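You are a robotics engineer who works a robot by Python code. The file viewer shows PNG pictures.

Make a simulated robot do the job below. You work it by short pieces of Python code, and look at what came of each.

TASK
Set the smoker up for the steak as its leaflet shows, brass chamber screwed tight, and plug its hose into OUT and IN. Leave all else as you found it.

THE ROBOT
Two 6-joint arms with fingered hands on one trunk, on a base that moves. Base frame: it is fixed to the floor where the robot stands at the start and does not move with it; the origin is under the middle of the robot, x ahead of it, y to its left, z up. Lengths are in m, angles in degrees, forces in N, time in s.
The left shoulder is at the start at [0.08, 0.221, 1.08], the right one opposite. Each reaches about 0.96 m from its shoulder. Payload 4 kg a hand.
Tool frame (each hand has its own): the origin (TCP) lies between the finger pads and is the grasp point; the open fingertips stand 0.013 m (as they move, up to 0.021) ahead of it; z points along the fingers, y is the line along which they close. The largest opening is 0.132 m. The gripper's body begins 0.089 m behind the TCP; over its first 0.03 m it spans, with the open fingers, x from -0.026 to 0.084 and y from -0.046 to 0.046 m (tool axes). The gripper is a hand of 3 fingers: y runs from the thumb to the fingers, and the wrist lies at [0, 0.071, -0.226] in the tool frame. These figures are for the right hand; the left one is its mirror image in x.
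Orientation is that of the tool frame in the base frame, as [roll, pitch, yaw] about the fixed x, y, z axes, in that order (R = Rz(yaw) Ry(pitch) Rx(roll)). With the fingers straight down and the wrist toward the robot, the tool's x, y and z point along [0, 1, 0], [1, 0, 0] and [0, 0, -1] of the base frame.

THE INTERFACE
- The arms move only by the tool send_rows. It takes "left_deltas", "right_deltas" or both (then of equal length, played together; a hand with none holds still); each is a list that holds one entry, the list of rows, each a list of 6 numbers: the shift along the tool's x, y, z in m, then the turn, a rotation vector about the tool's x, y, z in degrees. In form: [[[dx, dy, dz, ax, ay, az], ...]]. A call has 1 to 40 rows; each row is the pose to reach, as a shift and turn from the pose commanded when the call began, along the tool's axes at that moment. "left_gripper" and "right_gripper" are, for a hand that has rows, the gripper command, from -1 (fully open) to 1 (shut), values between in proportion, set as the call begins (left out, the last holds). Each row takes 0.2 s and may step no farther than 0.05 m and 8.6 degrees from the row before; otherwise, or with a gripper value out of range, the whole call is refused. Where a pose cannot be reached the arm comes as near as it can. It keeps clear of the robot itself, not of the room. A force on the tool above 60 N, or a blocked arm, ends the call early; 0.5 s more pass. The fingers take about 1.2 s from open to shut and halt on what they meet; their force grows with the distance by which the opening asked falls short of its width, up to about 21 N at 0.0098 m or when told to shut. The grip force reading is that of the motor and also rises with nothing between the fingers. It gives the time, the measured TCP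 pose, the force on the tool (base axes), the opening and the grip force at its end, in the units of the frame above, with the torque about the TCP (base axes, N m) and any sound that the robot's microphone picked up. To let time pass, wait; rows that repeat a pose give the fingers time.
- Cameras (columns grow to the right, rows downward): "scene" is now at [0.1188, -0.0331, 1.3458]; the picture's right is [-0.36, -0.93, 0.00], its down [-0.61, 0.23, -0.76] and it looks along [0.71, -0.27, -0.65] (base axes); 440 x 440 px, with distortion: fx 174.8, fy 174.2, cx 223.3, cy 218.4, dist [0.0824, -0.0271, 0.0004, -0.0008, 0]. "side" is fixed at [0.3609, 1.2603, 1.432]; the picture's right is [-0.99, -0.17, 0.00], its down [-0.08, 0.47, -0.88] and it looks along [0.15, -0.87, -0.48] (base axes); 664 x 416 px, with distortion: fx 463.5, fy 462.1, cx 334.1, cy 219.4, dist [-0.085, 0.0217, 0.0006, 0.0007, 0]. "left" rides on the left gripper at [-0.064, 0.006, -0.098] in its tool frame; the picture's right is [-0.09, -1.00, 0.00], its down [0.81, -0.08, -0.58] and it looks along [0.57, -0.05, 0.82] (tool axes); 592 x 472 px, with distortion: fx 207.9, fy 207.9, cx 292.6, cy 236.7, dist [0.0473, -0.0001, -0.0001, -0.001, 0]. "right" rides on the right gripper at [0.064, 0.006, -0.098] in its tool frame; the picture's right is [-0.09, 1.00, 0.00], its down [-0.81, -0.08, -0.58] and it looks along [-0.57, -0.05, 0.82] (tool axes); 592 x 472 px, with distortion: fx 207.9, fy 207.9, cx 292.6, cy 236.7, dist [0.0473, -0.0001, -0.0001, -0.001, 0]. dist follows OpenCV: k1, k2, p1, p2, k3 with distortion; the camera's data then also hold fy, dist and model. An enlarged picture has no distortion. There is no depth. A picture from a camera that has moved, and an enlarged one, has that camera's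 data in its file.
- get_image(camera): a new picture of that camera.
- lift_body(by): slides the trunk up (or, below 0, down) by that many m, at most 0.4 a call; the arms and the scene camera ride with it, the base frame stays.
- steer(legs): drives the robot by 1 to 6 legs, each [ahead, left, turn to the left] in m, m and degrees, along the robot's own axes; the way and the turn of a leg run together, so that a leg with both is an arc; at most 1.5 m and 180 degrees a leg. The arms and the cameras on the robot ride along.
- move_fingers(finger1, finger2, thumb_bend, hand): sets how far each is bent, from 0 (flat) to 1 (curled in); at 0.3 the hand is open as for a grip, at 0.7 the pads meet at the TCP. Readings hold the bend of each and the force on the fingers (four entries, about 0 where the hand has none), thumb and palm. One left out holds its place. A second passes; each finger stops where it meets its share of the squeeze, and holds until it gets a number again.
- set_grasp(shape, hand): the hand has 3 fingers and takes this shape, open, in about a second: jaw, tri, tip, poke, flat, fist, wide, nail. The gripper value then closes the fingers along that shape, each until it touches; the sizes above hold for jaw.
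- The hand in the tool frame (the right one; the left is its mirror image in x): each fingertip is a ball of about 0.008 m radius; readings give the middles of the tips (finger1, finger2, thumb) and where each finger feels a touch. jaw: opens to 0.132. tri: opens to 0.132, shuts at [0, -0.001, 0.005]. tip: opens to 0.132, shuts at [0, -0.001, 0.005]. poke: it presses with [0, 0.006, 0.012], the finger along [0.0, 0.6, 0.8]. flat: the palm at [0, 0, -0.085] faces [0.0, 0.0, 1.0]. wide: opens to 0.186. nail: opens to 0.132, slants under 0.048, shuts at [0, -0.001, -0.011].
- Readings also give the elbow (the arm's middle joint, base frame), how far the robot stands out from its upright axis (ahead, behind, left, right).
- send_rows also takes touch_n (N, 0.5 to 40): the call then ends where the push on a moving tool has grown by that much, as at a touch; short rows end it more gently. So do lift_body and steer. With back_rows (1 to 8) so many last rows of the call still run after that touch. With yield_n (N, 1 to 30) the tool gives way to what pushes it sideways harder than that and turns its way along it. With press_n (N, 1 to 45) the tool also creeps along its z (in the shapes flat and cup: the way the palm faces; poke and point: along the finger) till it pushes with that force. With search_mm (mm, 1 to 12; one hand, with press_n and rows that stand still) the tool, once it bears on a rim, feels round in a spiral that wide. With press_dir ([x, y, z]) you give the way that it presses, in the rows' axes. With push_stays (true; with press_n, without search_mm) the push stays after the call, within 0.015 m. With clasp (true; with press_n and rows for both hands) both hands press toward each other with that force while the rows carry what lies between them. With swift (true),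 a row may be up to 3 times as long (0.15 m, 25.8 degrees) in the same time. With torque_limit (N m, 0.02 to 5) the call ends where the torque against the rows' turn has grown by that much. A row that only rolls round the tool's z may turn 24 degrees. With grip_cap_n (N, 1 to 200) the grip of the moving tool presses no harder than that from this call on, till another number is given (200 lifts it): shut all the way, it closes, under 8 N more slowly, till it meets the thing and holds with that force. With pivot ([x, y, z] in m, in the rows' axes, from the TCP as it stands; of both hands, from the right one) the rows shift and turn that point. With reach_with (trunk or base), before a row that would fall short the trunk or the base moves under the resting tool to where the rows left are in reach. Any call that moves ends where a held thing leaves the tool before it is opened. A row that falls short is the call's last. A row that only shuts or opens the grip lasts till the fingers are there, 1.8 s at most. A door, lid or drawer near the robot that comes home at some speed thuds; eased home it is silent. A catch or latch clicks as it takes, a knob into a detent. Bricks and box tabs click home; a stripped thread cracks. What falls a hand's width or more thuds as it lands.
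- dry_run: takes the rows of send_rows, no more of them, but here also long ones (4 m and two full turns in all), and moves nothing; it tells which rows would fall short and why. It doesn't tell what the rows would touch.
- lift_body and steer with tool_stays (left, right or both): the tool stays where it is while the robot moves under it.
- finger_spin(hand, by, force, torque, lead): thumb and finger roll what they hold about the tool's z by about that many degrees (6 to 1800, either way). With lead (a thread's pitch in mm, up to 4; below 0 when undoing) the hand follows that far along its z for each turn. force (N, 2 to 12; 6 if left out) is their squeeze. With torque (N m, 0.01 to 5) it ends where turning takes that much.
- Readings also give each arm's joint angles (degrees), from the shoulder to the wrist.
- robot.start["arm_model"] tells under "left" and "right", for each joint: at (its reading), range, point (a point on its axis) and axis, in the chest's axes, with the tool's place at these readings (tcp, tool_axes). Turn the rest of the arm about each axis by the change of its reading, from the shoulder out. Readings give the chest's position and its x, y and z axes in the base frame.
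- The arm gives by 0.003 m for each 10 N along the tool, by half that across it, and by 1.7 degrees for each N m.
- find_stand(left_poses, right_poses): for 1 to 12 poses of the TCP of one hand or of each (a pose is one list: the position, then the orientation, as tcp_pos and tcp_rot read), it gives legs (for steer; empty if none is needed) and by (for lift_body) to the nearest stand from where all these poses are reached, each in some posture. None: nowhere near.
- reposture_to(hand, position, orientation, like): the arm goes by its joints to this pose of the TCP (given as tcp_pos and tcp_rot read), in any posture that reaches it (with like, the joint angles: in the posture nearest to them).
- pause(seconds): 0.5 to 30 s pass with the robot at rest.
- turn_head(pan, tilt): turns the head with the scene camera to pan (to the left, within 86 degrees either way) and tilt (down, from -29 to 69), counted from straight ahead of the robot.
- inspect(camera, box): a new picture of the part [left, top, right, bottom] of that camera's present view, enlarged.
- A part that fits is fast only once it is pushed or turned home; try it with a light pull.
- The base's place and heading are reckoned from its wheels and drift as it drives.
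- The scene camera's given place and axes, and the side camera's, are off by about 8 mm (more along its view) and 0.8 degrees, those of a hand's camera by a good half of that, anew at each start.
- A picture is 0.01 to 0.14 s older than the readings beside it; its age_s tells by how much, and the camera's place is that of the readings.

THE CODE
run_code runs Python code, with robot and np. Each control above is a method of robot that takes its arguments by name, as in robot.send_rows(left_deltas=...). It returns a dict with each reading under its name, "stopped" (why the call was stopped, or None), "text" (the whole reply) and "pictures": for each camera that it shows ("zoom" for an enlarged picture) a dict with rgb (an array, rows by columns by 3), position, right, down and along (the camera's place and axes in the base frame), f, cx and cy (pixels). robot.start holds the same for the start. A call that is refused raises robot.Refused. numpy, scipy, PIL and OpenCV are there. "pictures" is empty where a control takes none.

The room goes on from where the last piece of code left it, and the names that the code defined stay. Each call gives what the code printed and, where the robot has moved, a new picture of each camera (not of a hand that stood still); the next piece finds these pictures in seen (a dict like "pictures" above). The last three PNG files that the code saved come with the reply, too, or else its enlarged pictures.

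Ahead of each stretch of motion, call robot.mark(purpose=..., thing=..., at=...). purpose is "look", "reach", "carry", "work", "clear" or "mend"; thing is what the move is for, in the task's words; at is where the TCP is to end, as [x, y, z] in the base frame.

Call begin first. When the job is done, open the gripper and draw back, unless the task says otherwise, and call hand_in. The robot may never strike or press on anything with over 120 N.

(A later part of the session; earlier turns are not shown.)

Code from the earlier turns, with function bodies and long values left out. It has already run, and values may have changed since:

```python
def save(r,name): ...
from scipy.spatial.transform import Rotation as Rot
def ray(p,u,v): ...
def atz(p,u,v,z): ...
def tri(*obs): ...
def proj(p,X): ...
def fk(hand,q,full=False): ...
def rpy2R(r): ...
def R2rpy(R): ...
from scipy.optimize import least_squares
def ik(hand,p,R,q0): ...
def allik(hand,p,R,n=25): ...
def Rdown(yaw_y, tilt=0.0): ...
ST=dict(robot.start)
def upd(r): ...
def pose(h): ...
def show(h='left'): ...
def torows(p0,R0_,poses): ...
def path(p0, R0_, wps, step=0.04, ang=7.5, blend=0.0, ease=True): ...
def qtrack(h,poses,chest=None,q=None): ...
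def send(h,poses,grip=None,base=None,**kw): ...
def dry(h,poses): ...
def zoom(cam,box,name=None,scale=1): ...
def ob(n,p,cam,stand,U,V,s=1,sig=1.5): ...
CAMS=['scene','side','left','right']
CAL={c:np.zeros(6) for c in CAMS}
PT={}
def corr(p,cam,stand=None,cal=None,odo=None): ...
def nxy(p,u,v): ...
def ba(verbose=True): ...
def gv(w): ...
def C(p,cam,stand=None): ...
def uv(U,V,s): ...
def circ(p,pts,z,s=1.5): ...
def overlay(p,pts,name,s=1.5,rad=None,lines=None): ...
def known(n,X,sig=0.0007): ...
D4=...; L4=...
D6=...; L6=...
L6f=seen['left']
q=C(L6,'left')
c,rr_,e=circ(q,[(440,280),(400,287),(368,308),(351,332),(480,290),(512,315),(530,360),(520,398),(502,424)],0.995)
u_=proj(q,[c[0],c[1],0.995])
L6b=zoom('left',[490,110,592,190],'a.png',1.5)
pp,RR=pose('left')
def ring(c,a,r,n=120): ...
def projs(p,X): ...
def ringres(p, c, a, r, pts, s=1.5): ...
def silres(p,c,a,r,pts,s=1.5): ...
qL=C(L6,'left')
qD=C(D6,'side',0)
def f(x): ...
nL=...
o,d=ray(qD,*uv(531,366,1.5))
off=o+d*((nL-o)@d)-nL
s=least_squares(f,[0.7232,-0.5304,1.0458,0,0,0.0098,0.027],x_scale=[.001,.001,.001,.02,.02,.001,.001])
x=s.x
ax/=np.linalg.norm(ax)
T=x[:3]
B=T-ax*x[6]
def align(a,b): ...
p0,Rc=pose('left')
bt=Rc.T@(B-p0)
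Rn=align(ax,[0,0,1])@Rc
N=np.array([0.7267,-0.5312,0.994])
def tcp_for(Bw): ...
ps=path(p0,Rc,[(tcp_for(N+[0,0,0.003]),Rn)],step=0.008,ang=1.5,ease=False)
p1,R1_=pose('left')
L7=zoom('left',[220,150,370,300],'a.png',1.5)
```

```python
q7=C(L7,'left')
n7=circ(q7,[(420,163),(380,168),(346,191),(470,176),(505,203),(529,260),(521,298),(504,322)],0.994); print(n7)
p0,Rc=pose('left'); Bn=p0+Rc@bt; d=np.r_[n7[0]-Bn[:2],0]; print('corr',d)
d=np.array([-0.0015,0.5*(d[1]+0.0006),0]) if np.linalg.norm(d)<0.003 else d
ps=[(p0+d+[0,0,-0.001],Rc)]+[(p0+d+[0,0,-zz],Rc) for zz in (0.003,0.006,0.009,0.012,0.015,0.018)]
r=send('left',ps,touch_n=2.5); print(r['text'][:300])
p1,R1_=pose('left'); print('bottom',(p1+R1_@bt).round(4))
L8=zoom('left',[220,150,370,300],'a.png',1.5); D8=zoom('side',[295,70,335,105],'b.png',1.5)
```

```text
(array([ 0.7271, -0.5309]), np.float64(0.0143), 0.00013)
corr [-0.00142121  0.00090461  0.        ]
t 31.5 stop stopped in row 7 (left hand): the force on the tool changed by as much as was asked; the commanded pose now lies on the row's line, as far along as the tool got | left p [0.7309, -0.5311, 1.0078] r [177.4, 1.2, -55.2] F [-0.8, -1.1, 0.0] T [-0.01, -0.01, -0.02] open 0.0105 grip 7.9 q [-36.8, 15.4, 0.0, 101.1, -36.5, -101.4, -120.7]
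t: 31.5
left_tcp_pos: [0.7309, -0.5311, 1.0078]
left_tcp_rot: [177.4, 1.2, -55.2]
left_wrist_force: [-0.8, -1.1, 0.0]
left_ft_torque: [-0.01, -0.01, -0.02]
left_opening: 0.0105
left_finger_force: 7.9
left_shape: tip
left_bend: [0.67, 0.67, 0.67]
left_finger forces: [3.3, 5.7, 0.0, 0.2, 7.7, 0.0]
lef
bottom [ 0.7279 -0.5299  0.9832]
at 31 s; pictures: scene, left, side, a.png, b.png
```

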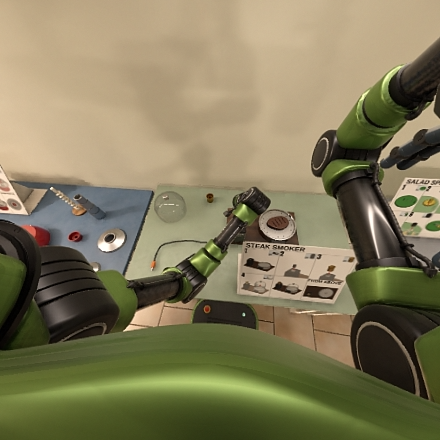

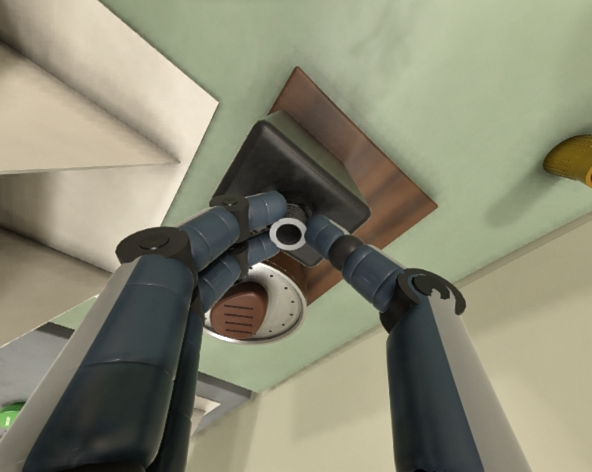

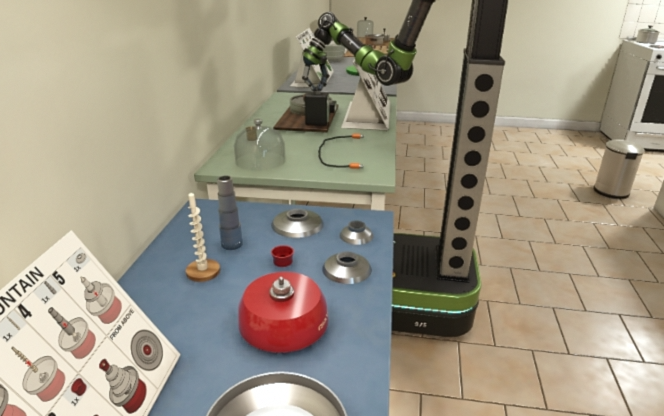

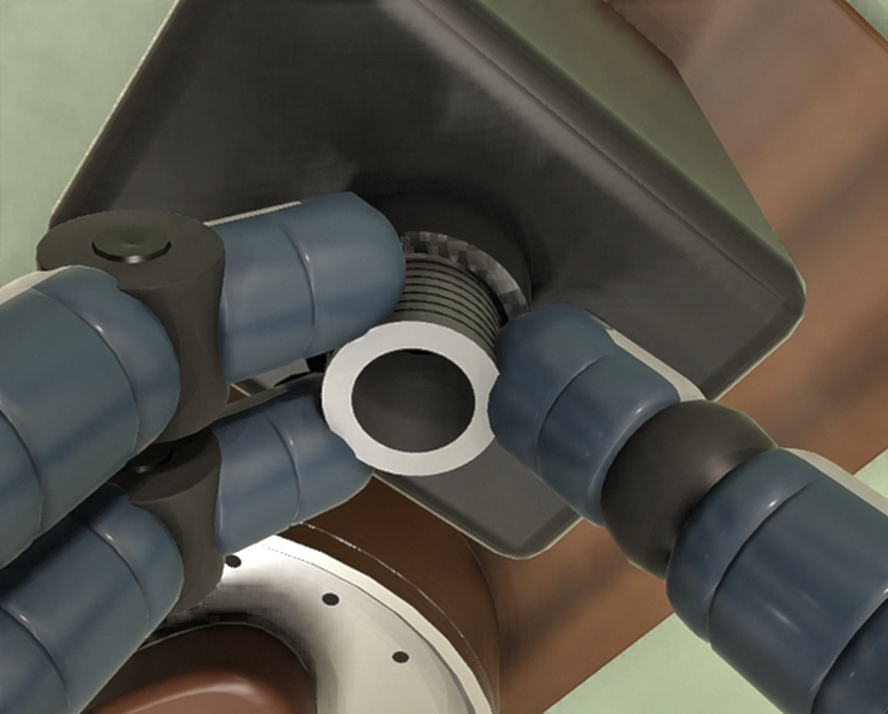

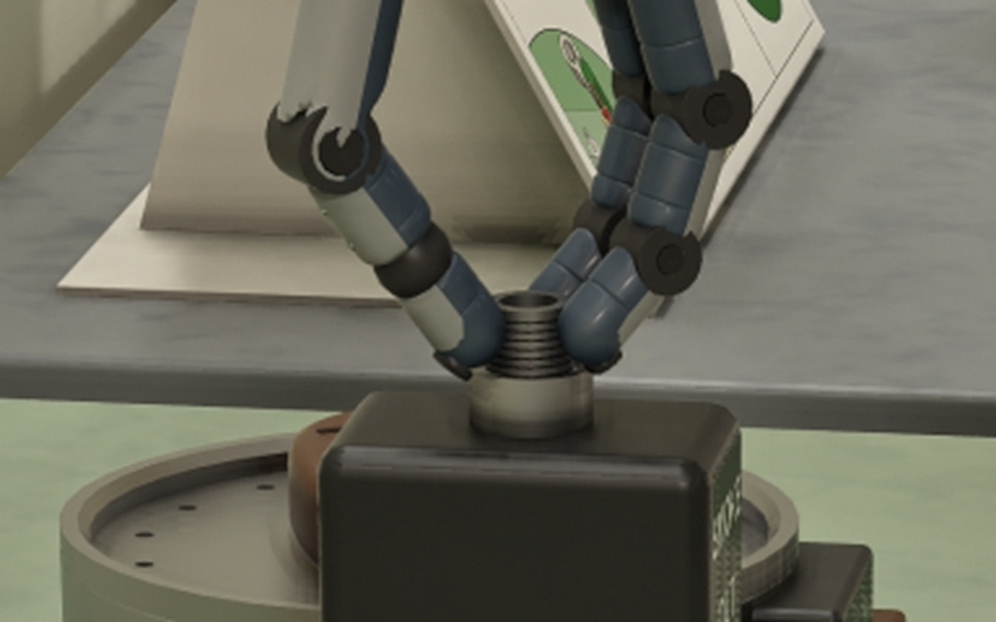

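```python
q=C(L6b,'left')
outer=[(740,192),(800,208),(836,265),(810,360),(740,450),(620,530),(500,560),(430,535),(404,470),(440,380),(520,285),(630,215)]
cb=circ(q,outer,0.8843); print('top',cb)
print('bottom',circ(q,[(385,160),(320,178),(250,222),(195,280),(165,345),(163,390),(180,420)],0.8405))
u_=proj(q,[*cb[0],0.8843]); ob('brass',L6b,'left',2,u_[0],u_[1],1,2); ba(False); print(PT['brass'])
robot.mark(purpose='clear',thing='mesh filter',at=[0.735,-0.525,1.05])
p0,Rc=pose('left')
r=send('left',[(p0,Rc)]*2+[(p0+[0,0,0.008],Rc),(p0+[0,0,0.025],Rc),(p0+[0.004,0.004,0.042],Rc)],grip=gv(0.045))
L9=zoom('left',[220,110,370,260],'a.png',1.5); D9=zoom('side',[295,70,335,105],'b.png',1.5)
```

```text
top (array([ 0.9444, -0.3452]), np.float64(0.0222), 0.00029)
bottom (array([ 0.9441, -0.3455]), np.float64(0.0189), 5e-05)
[ 0.94392733 -0.34568422  0.88468268]
t 34.1 stop None | left p [0.7362, -0.528, 1.0508] r [177.4, 1.2, -55.1] F [-0.3, -0.2, 0.8] T [-0.01, -0.03, 0.0] open 0.0449 grip 0.0 q [-35.9, 18.4, 0.0, 104.5, -37.2, -106.1, -125.3]
at 34 s; pictures: scene, left, side, a.png, b.png
```

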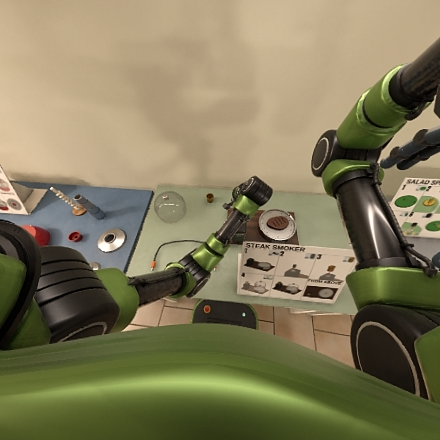

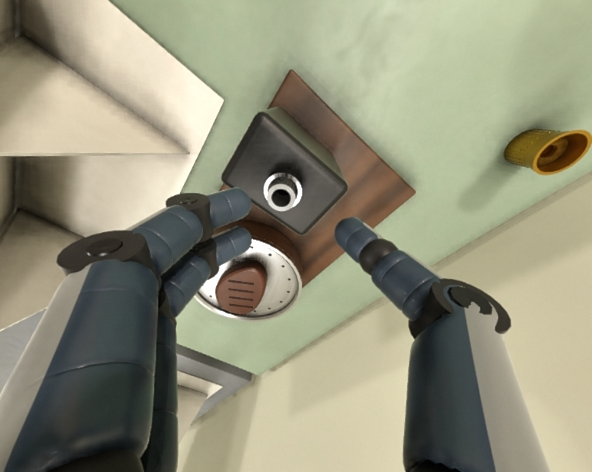

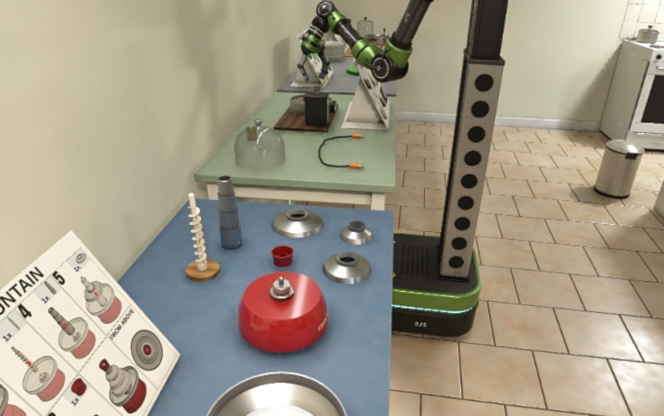

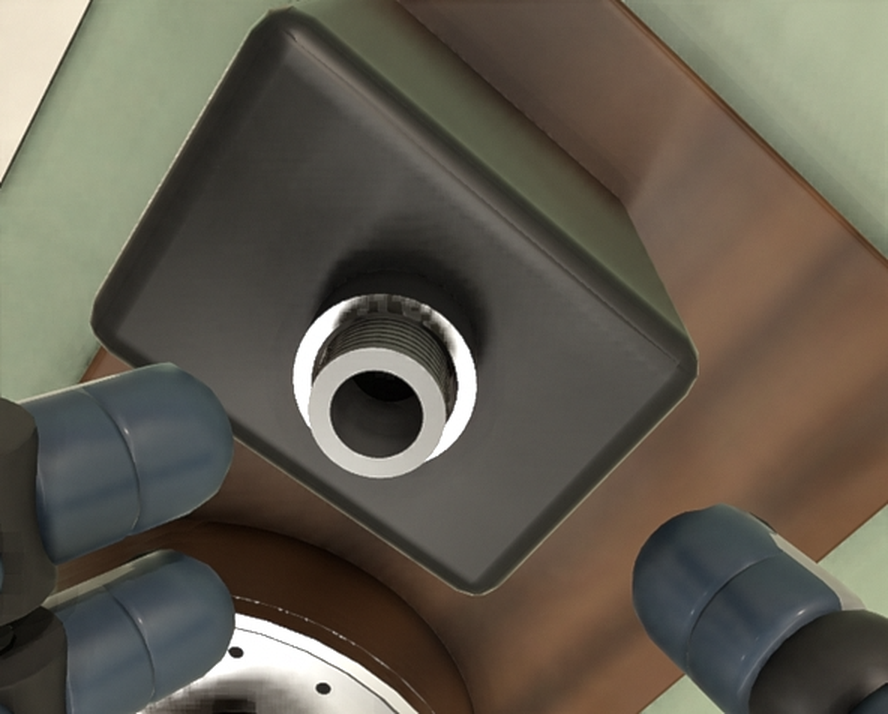

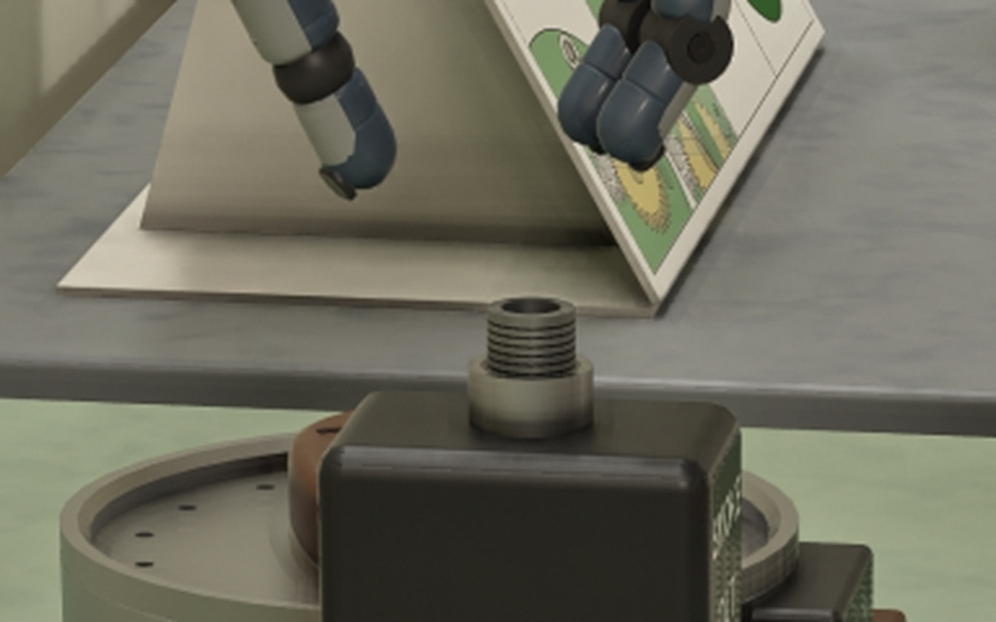

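```python
robot.mark(purpose='reach',thing='brass chamber',at=[0.944,-0.3455,0.866])
p0,Rc=pose('left'); Rb=Rdown(-150)
ps=path(p0,Rc,[([0.84,-0.42,1.03],Rdown(-148)),([0.935,-0.352,0.95],Rb),([0.944,-0.3455,0.912],Rb)],step=0.04,blend=0.8)
print(len(ps),qtrack('left',ps+[(np.array([0.944,-0.3455,0.866]),Rb)])[::2])
rr=dry('left',ps+[(np.array([0.944,-0.3455,0.866]),Rb)])
if 'every row' in rr['text']:
    r=send('left',ps,grip=gv(0.066)); print(ST['left_fingertips'])
    L10=zoom('left',[200,110,390,290],'a.png',1.5)
```

```text
10 [([-34, 19, 104, -36, -104, -126], np.float64(0.0)), ([-26, 19, 100, -33, -96, -132], np.float64(0.0)), ([-18, 22, 94, -30, -87, -136], np.float64(0.0)), ([-13, 26, 80, -27, -76, -137], np.float64(0.0)), ([-9, 31, 63, -27, -64, -135], np.float64(0.0)), ([-9, 34, 48, -31, -53, -128], np.float64(0.0))]
every row is in reach
left fingertips at the last pose, as now bent (base frame): [[0.91, -0.35, 0.861], [0.921, -0.371, 0.86], [0.969, -0.33, 0.862]]
t 37.1 stop None | left p [0.9416, -0.3452, 0.9086] r [179.8, 0.2, -60.0] F [0.0, 0.5, -0.1] T [0.0, 0.01, 0.01] open 0.0655 grip 0.1 q [-8.7, 31.3, 0.0, 59.5, -27.8, -60.8, -133.7]
[[-0.0125, 0.0413, 0.0042], [0.012, 0.0397, 0.0052], [0.0, -0.0419, 0.0039]]
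at 37 s; pictures: scene, left, side, a.png
```

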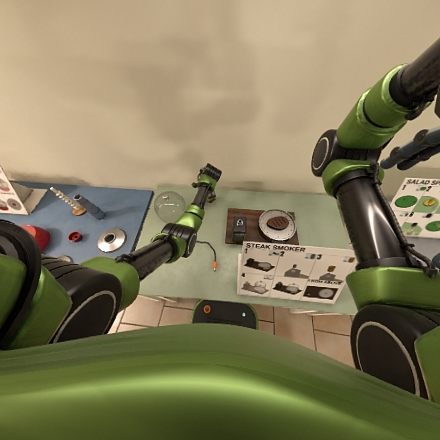

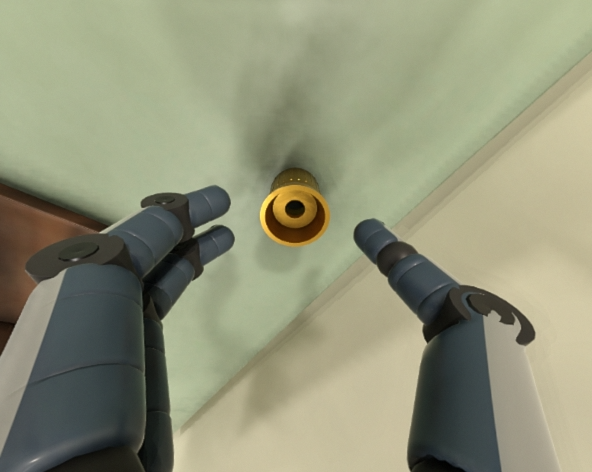

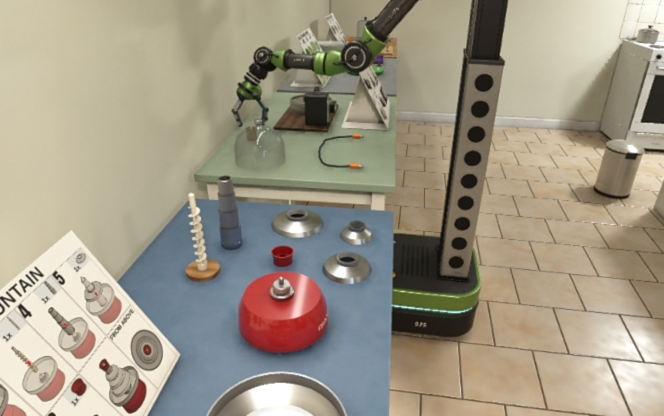

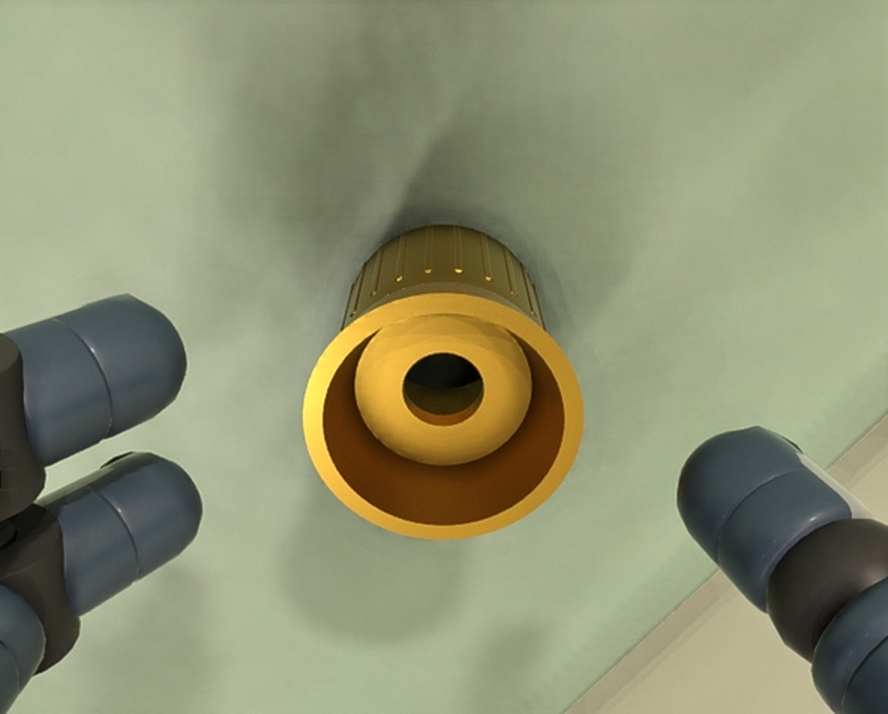

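```python
pp,RR=pose('left')
for n,t,(U,V) in zip(['u1','u2','u3'],ST['left_fingertips'],[(125,356),(146,508),(735,487)]):
    pass
q=C(L10,'left')
top=[(443,293),(380,305),(325,350),(303,418),(330,490),(385,530),(443,540),(510,525),(560,485),(584,418),(560,350),(505,305)]
cb=circ(q,top,0.8845); print('top',cb); print('bottom',circ(q,[(443,225),(405,232),(372,255),(480,232),(512,252),(530,276)],0.8405))
u_=proj(q,[*cb[0],0.8845]); ob('brass',L10,'left',2,u_[0],u_[1],1,1.5)
# held filter as a known point: centre of the three touch points
p6=np.array([0.7259,-0.5313,1.0442]); R6=rpy2R([179.7,-0.2,-55.1])
ob('ftop',L6,'left',2,411,541,1.5,1.5); ob('ftop',D6,'side',0,549,133,1.5,1.5); known('ftop',p6+R6@np.array([0.0002,0.0033,-0.0015]),0.0007)
p4=np.array([0.5418,-0.0879,0.8691]); R4=rpy2R([180.0,0.1,0.4])
for n,t,(U,V) in zip(['v1','v2','v3'],[[-0.012,0.0255,0.0055],[0.0123,0.0259,0.0047],[-0.0002,-0.0271,0.0041]],[(201,258),(207,434),(664,381)]):
    ob(n,L4,'left',2,U,V,1.5,3); known(n,p4+R4@np.array(t))
ob('filter2',L4,'left',2,434,385,1.5,1.5); ob('filter2',D4,'side',0,527,372,1.5,8)
ba(False); print({c:((CAL[c][:3]*1000).round(1),np.degrees(CAL[c][3:]).round(2)) for c in CAMS}); print({n:PT[n].round(4) for n in ('brass','neck','filter2','tipA','knob')})
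print(circ(C(L10,'left'),top,PT['brass'][2]))
```

```text
top (array([ 0.9446, -0.347 ]), np.float64(0.0221), 0.00011)
bottom (array([ 0.9451, -0.3474]), np.float64(0.0194), 4e-05)
{'scene': (array([  0.9,   3.7, -12.6]), array([0.06, 0.26, 0.5 ])), 'side': (array([ 5.4,  5.4, -3.8]), array([-0.49,  0.15, -0.25])), 'left': (array([ 0.7, -1.5,  7.1]), array([ 0.25, -0.26, -0.16])), 'right': (array([-0.6,  0.9,  5.7]), array([-0.13, -0.22, -0.12]))}
{'brass': array([ 0.9448, -0.3474,  0.8854]), 'neck': array([ 0.7278, -0.532 ,  0.994 ]), 'filter2': array([ 0.5424, -0.0882,  0.8668]), 'tipA': array([ 0.4946, -0.1366,  0.8491]), 'knob': array([ 0.8444, -0.138 ,  0.986 ])}
(array([ 0.9449, -0.3477]), np.float64(0.0221), 0.00011)
at 37 s; pictures: none, as the robot has not moved
```

```python
p0,Rc=pose('left'); Rb=Rdown(-150); G=np.array([0.945,-0.3476,0.8655])-Rb@np.array([0,0.001,0])
ps=path(p0,Rc,[([G[0],G[1],0.895],Rb),(G,Rb)],step=0.013,ease=False)
r=send('left',ps)
p0,Rc=pose('left'); print('err',(G-p0).round(4))
if np.linalg.norm(G-p0)<0.004:
    r=send('left',[(G,Rc)]*5,grip=1.0,grip_cap_n=14); print(ST['left_fingertips'],ST.get('left_touch'),ST['left_finger forces'],ST.get('left_mean force'))
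L11=zoom('left',[200,130,390,310],'a.png',1.5)
```

```text
t 38.3 stop None | left p [0.946, -0.3491, 0.8698] r [-179.9, -0.4, -59.9] F [-0.2, -0.2, -0.1] T [0.0, 0.02, -0.02] open 0.0655 grip 0.1 q [-8.8, 33.7, 0.0, 48.9, -30.4, -53.2, -128.5]
err [-0.0001  0.002  -0.0043]
at 38 s; pictures: scene, left, side, a.png
```

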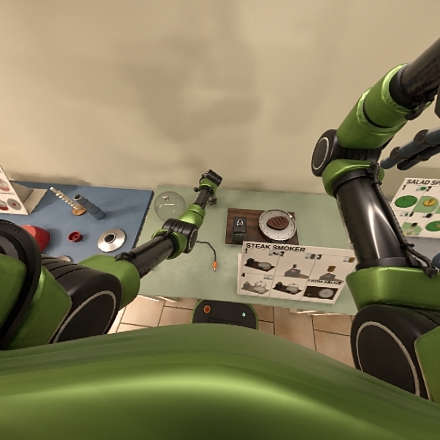

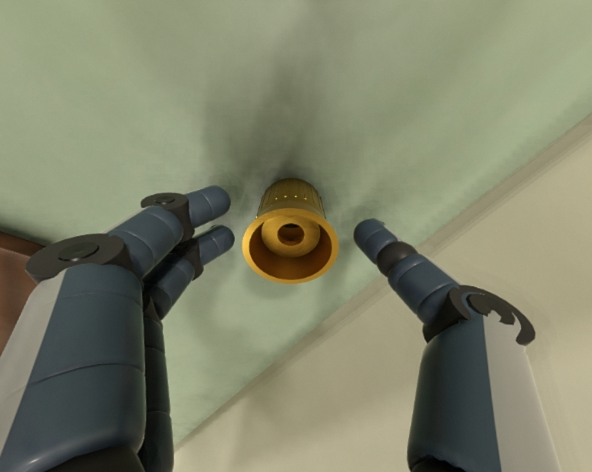

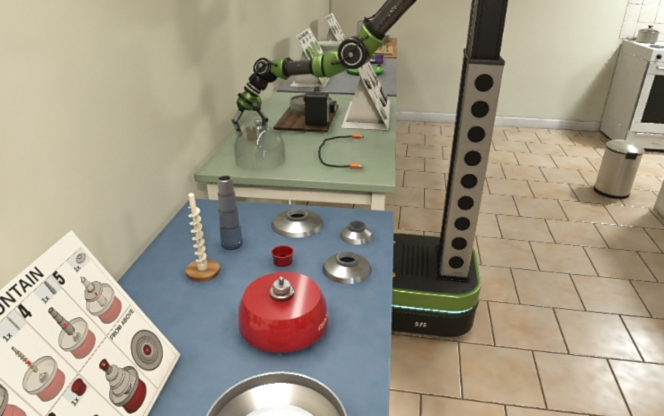

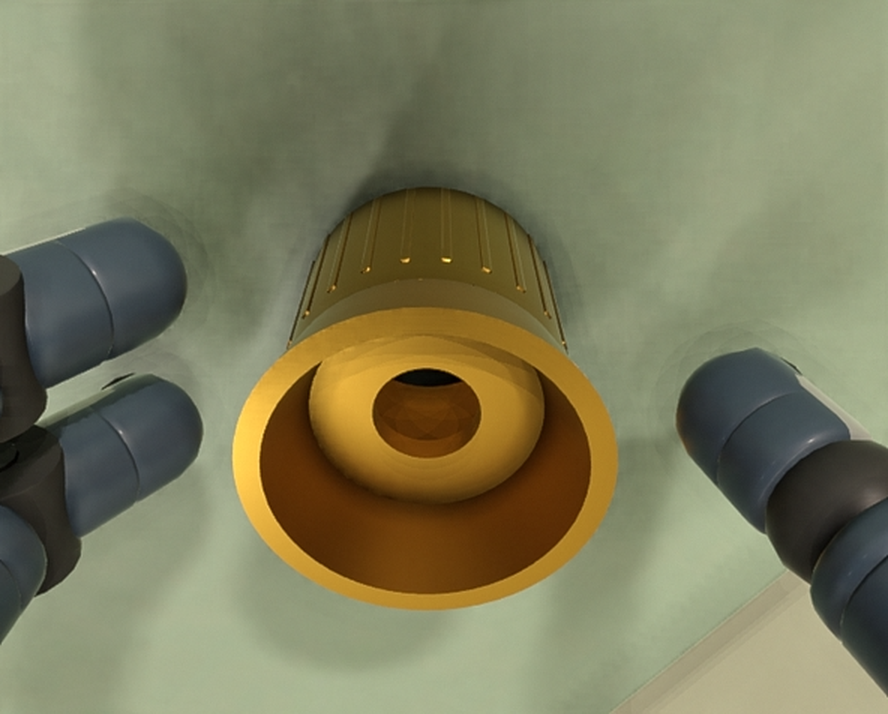

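```python
g=robot.get_image(camera='left'); print(g.keys()); print(g['text'][:500])
cam=g['pictures']['left']; print(cam['position'], L11['position'], ST['chest position'])
top=[(428,308),(350,318),(288,350),(233,455),(270,545),(340,594),(425,610),(510,595),(580,545),(618,455),(568,355),(500,318)]
print(circ(C(L11,'left'),top,0.8854))
```

```text
dict_keys(['stopped', 'text', 'taken', 'pictures'])
taken
[ 0.9086 -0.2949  0.9662] [ 0.9086 -0.2949  0.9662] [0.2377, -0.5109, 1.4698]
(array([ 0.9443, -0.3467]), np.float64(0.0218), 0.00016)
at 38 s; pictures: none, as the robot has not moved
```

```python
p0,Rc=pose('left'); G=np.array([0.9452,-0.3468,0.866])
r=send('left',[(G,Rb)]*6,grip=1.0,grip_cap_n=14); print(ST['left_fingertips'],ST.get('left_touch'),ST['left_finger forces'],ST.get('left_mean force'))
L11=zoom('left',[200,130,390,310],'a.png',1.5)
```

```text
t 40.1 stop None | left p [0.9452, -0.3461, 0.864] r [-179.6, 0.2, -60.0] F [0.0, 0.5, 0.1] T [-0.03, 0.01, -0.01] open 0.0297 grip 10.0 q [-8.8, 34.0, 0.0, 47.5, -31.2, -52.5, -128.0]
[[-0.0123, 0.022, 0.0052], [0.0114, 0.0236, 0.0061], [0.0003, -0.0246, 0.0041]] [[-0.0081, 0.0165, 0.0067], [0.01, 0.0189, 0.0061], [0.0021, -0.0183, 0.0045]] [2.2, 3.1, 0.0, 0.1, 5.7, 0.1] [-0.08, 0.09, 0.09]
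at 40 s; pictures: scene, left, side, a.png
```

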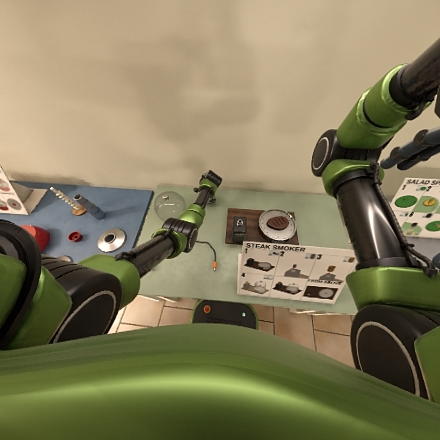

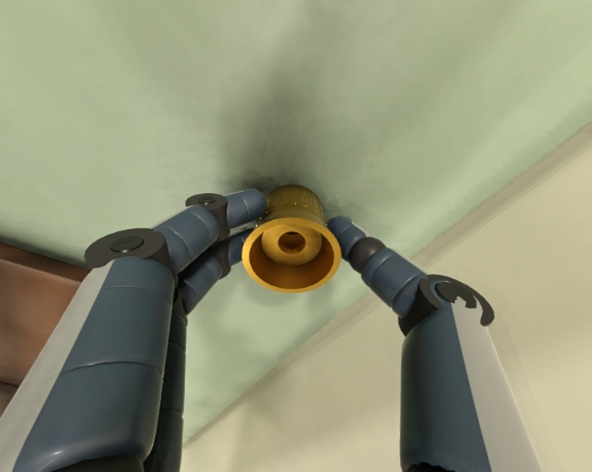

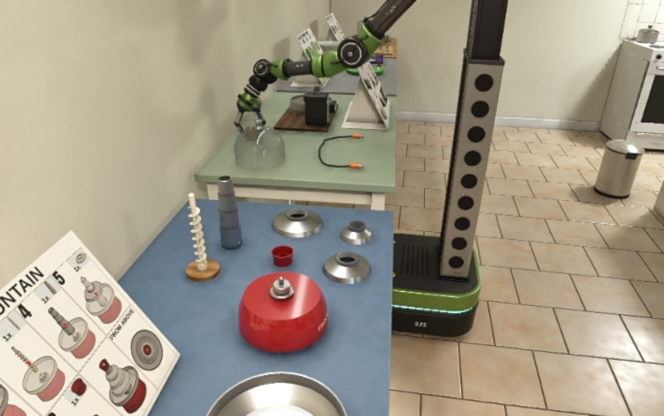

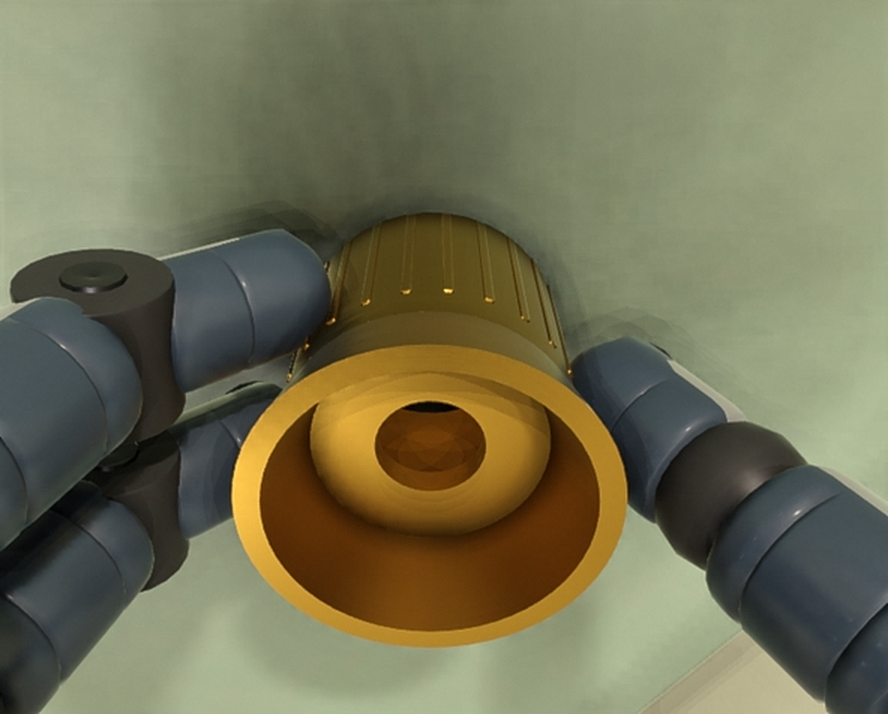

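```python
robot.mark(purpose='carry',thing='brass chamber',at=[0.7278,-0.532,1.012])
p0,Rc=pose('left'); pB0,RB0=p0.copy(),Rc.copy(); Rn=Rdown(-132)
ps=path(p0,Rc,[(p0+[-0.005,0,0.06],Rc),([0.83,-0.43,1.045],Rdown(-140)),([0.7278,-0.532,1.045],Rn)],step=0.04,blend=0.8)
print(len(ps),qtrack('left',ps)[::2],qtrack('left',ps)[-1])
rr=dry('left',ps)
if 'every row' in rr['text']:
    r=send('left',ps); print(ST['left_fingertips'],ST.get('left_touch'),ST['left_finger forces']); print([l for l in r['text'].split('\n') if 'allow' in l])
    L12=zoom('left',[200,130,390,310],'a.png',1.5)
    D12=zoom('side',[295,70,335,105],'b.png',1.5)
```

```text
11 [([-9, 33, 53, -30, -56, -130], np.float64(0.0)), ([-11, 28, 72, -28, -70, -134], np.float64(0.0)), ([-16, 24, 87, -31, -84, -131], np.float64(0.0)), ([-23, 22, 97, -35, -97, -128], np.float64(0.0)), ([-31, 19, 101, -40, -105, -120], np.float64(0.0)), ([-39, 19, 103, -44, -112, -113], np.float64(0.0))] ([-39, 19, 103, -44, -112, -113], np.float64(0.0))
every row is in reach
left fingertips at the last pose, as now bent (base frame): [[0.705, -0.538, 1.042], [0.721, -0.556, 1.041], [0.745, -0.511, 1.043]]
t 43.0 stop None | left p [0.7261, -0.5318, 1.0479] r [179.8, 0.4, -42.2] F [-0.1, -0.8, -1.0] T [0.01, 0.02, -0.01] open 0.0306 grip 13.9 q [-38.4, 18.7, 0.0, 103.2, -43.7, -112.1, -114.1]
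[[-0.0123, 0.022, 0.0052], [0.0114, 0.0236, 0.0061], [0.0004, -0.0234, 0.0024]] [[-0.0067, 0.0177, 0.0055], [0.0103, 0.0195, 0.0047], [0.0006, -0.0171, 0.0038]] [5.2, 7.7, 0.0, 0.0, 12.5, 0.0]
["left joints allow a turn about the tool's z of: [70.0, 0.0]"]
at 43 s; pictures: scene, left, side, a.png, b.png
```

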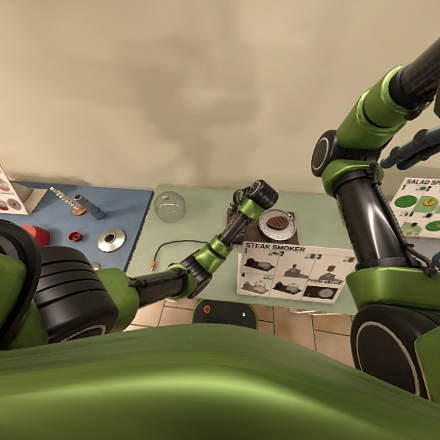

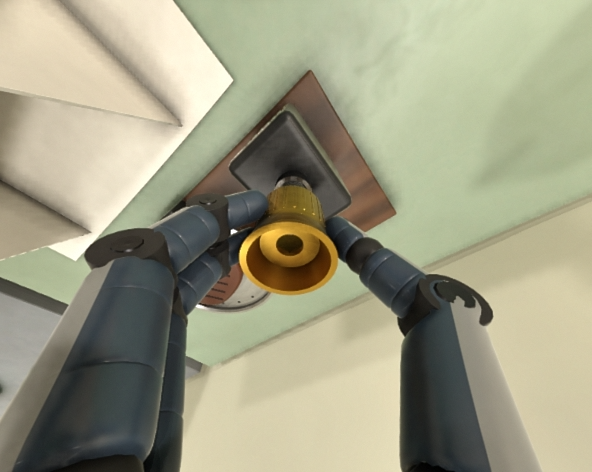

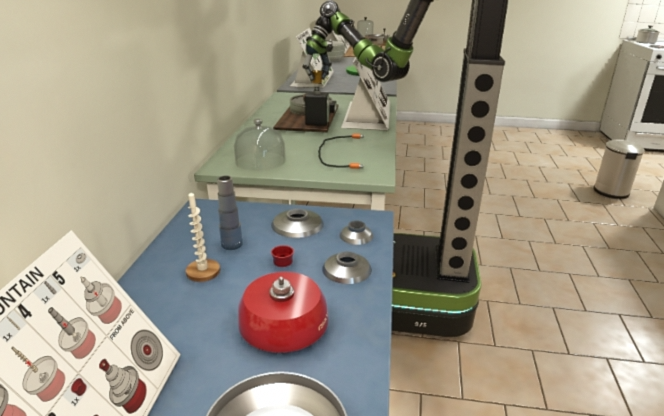

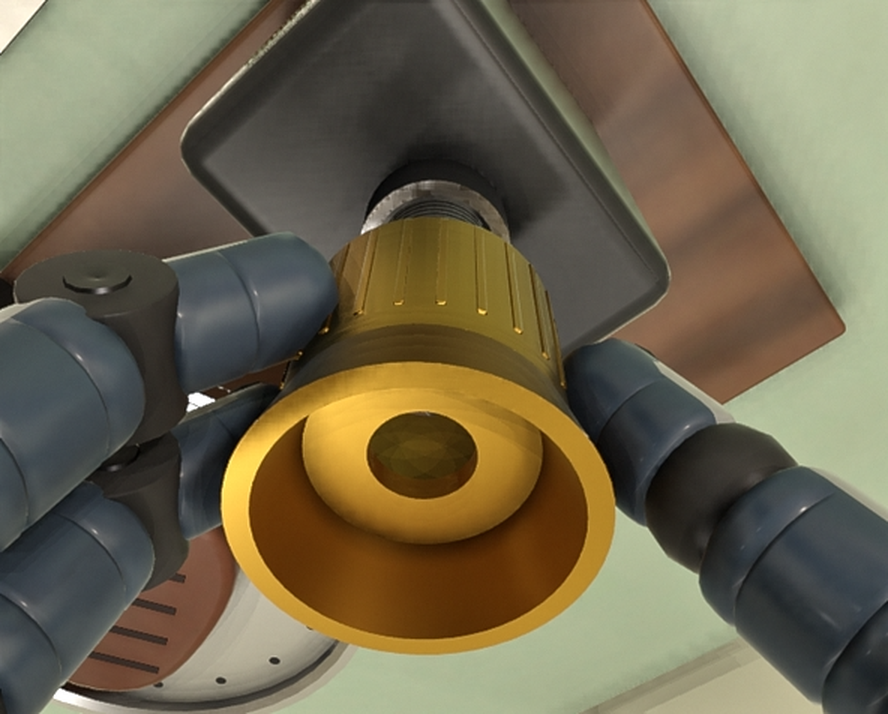

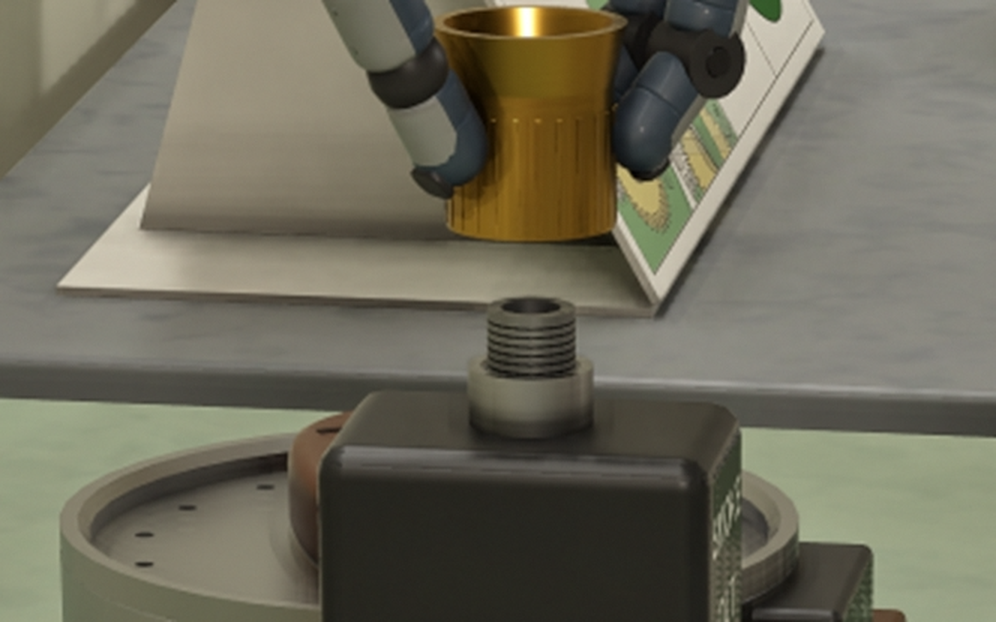

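```python
qL=C(L12,'left'); qD=C(D12,'side',0); pp,RR=pose('left')
nk=circ(qL,[(435,181),(400,187),(372,207),(362,230),(470,188),(497,208),(511,238)],0.994); print('neck',nk)
def fn(x): return ringres(qL,[x[0],x[1],0.994],[0,0,1],0.014,[(435,181),(400,187),(372,207),(362,230),(470,188),(497,208),(511,238)])
nL=np.r_[least_squares(fn,[0.7278,-0.532],x_scale=.001).x,0.994]
o,d=ray(qD,*uv(531,366,1.5)); off=o+d*((nL-o)@d)-nL; print('neck by hand cam',nL.round(4),'side offset',off.round(4))
topL=[(420,362),(340,374),(270,409),(221,505),(255,585),(330,638),(425,655),(510,640),(580,590),(615,505),(570,415),(500,375)]
botL=[(435,217),(390,222),(350,243),(480,227),(520,250)]
def f(x):
    T=x[:3]; ax=np.array([x[3],x[4],1.]); ax/=np.linalg.norm(ax); B=T-ax*x[7]
    return np.r_[ringres(qL,T,ax,x[5],topL),ringres(qL,B,ax,x[6],botL),
      ringres(qD,T+off,ax,x[5],[(435,23),(628,23),(531,6),(531,41)]),ringres(qD,B+off,ax,x[6],[(531,241),(480,238),(585,238)]),
      silres(qD,T+off,ax,x[6],[(446,215),(616,215)]),(x[7]-0.045)/0.0005,(x[5]-0.022)/0.0002,(x[6]-0.0188)/0.0003]
s=least_squares(f,[0.727,-0.532,1.069,0,0,0.022,0.0188,0.045],x_scale=[.001,.001,.001,.02,.02,.001,.001,.001]); x=s.x
ax=np.array([x[3],x[4],1.]); ax/=np.linalg.norm(ax); T=x[:3]; B=T-ax*x[7]
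print(x.round(4),s.fun.round(1)); print('bottom',B.round(4),'tilt',np.degrees(x[3:5]).round(1),'in tool',(RR.T@(B-pp)).round(4),(RR.T@ax).round(3))
```

```text
neck (array([ 0.7276, -0.5331]), np.float64(0.0144), 0.00016)
neck by hand cam [ 0.7271 -0.5328  0.994 ] side offset [ 0.0009  0.0003 -0.0004]
[ 0.7268 -0.534   1.0691  0.0066 -0.0207  0.0217  0.0189  0.0438] [-0.6 -1.6 -0.3  0.8 -0.1  0.8  0.2 -0.  -2.5  0.   1.4  0.8 -0.3 -0.3
 -1.1 -0.2  1.3 -2.   1.   0.2 -0.2 -0.7 -0.5 -0.   1.2  0.2 -2.4 -1.4
  0.2]
bottom [ 0.7265 -0.5331  1.0254] tilt [ 0.4 -1.2] in tool [0.0013 0.0006 0.0225] [ 0.012  0.014 -1.   ]
at 43 s; pictures: none, as the robot has not moved
```

```python
p0,Rc=pose('left'); bt=Rc.T@(B-p0); at_=Rc.T@ax; Rn=align(ax,[0,0,1])@Rc; N=np.array([0.7273,-0.5327,0.994])
ps=[(N+[0,0,zz]-Rn@bt,Rn) for zz in (0.026,0.020,0.014,0.009,0.005,0.002,-0.001,-0.004,-0.007,-0.010,-0.013)]
r=send('left',ps,touch_n=3)
p1,R1_=pose('left'); print('bottom',(p1+R1_@bt).round(4),(R1_@at_).round(3),ST['left_finger forces'])
L13=zoom('left',[200,130,390,310],'a.png',1.5); D13=zoom('side',[295,70,335,105],'b.png',1.5)
```

```text
t 45.4 stop stopped in row 9 (left hand): the force on the tool changed by as much as was asked; the commanded pose now lies on the row's line, as far along as the tool got | left p [0.7294, -0.5308, 1.017] r [179.0, -1.0, -42.1] F [-0.9, -0.3, -0.4] T [-0.02, 0.02, 0.02] open 0.0303 grip 14.1 q [-37.7, 16.4, 0.0, 101.0, -41.2, -107.6, -110.1]
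bottom [ 0.73   -0.5327  0.9945] [-0.002  0.006  1.   ] [6.0, 8.1, 0.0, 0.0, 12.6, 0.0]
at 45 s; pictures: scene, left, side, a.png, b.png
```

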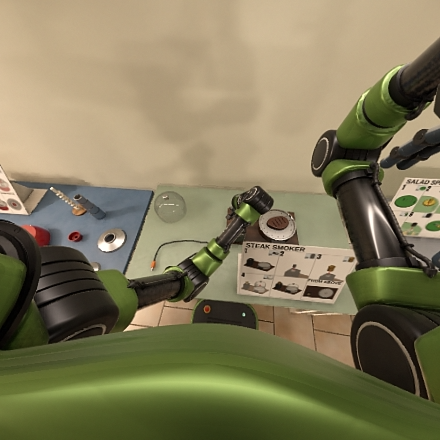

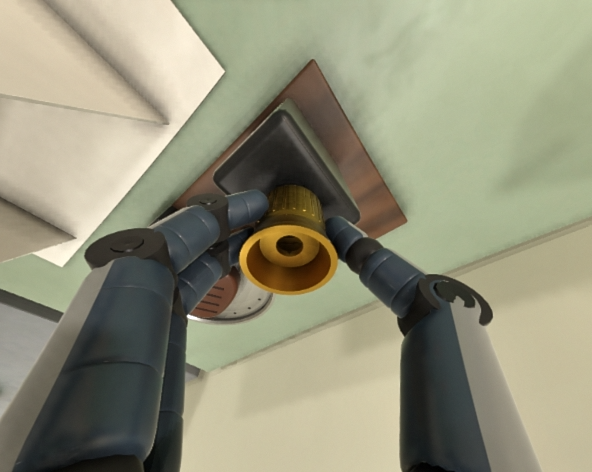

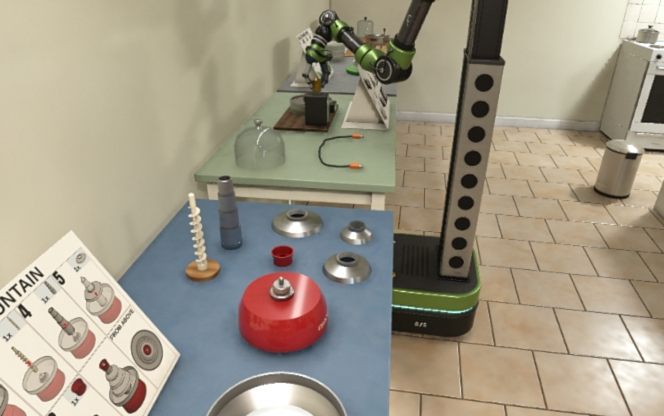

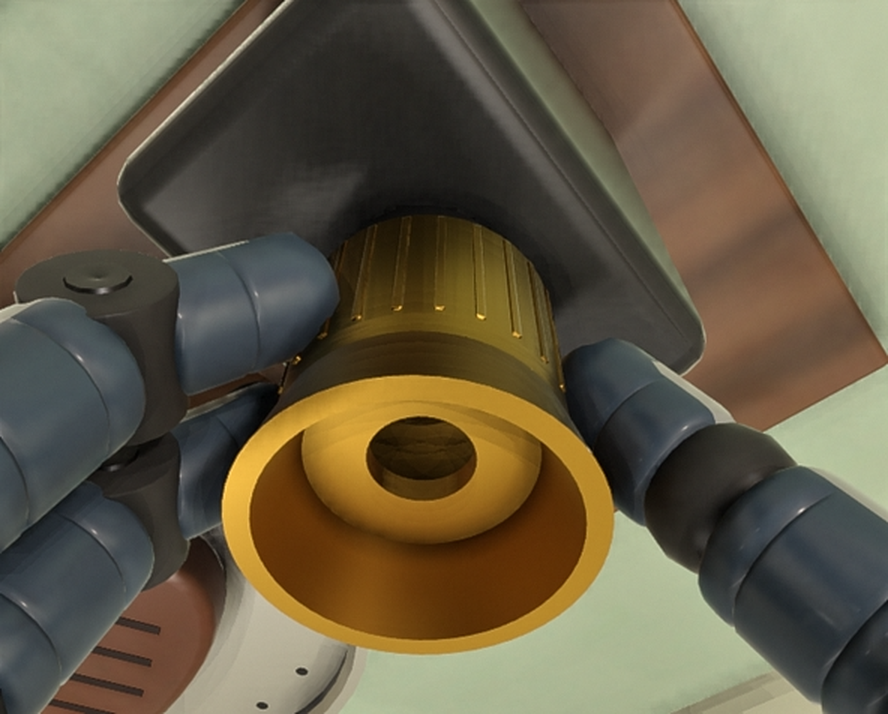

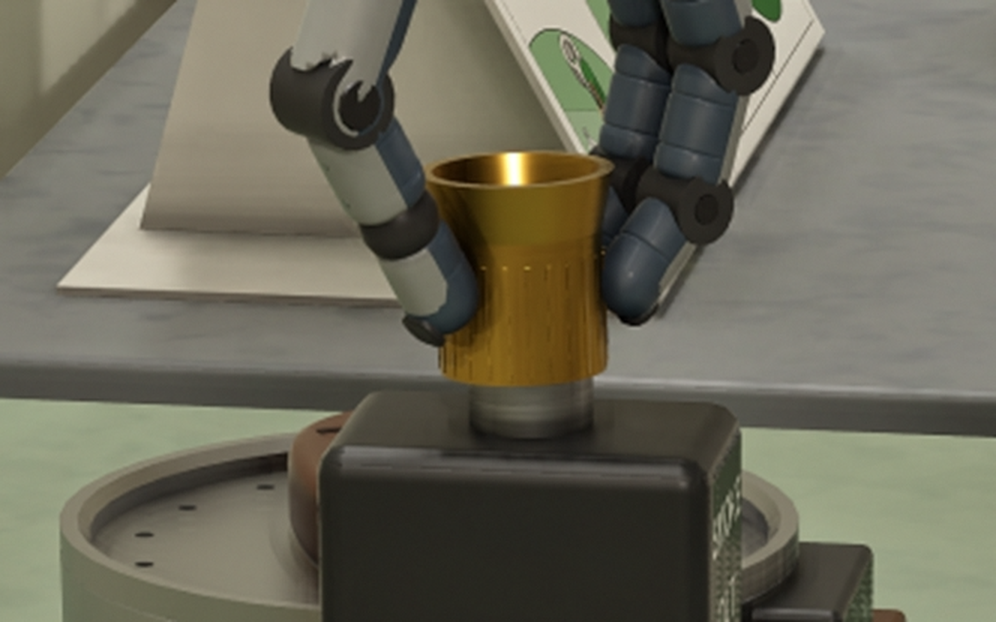

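```python
p0,Rc=pose('left'); d=np.array([-0.0022,0,0])
ps=[(p0+d+[0,0,0.0005],Rc)]*2+[(p0+d+[0,0,-zz],Rc) for zz in (0.001,0.003,0.005,0.007,0.009,0.011)]
r=send('left',ps,touch_n=3)
p1,R1_=pose('left'); print('bottom',(p1+R1_@bt).round(4),(R1_@at_).round(3),ST['left_finger forces'])
L14=zoom('left',[200,130,390,310],'a.png',1.5); D14=zoom('side',[295,70,335,105],'b.png',1.5)
```

```text
t 47.5 stop stopped in row 8 (left hand): the force on the tool changed by as much as was asked; the commanded pose now lies on the row's line, as far along as the tool got | left p [0.7262, -0.5302, 1.0094] r [179.1, -1.0, -42.1] F [0.2, -0.9, -2.0] T [0.04, -0.02, 0.02] open 0.0298 grip 14.4 q [-38.0, 15.6, 0.0, 100.8, -41.2, -107.0, -109.3]
bottom [ 0.7269 -0.532   0.9869] [-0.003  0.005  1.   ] [5.4, 8.6, 0.1, 0.1, 12.8, 0.1]
at 47 s; pictures: scene, left, side, a.png, b.png
```

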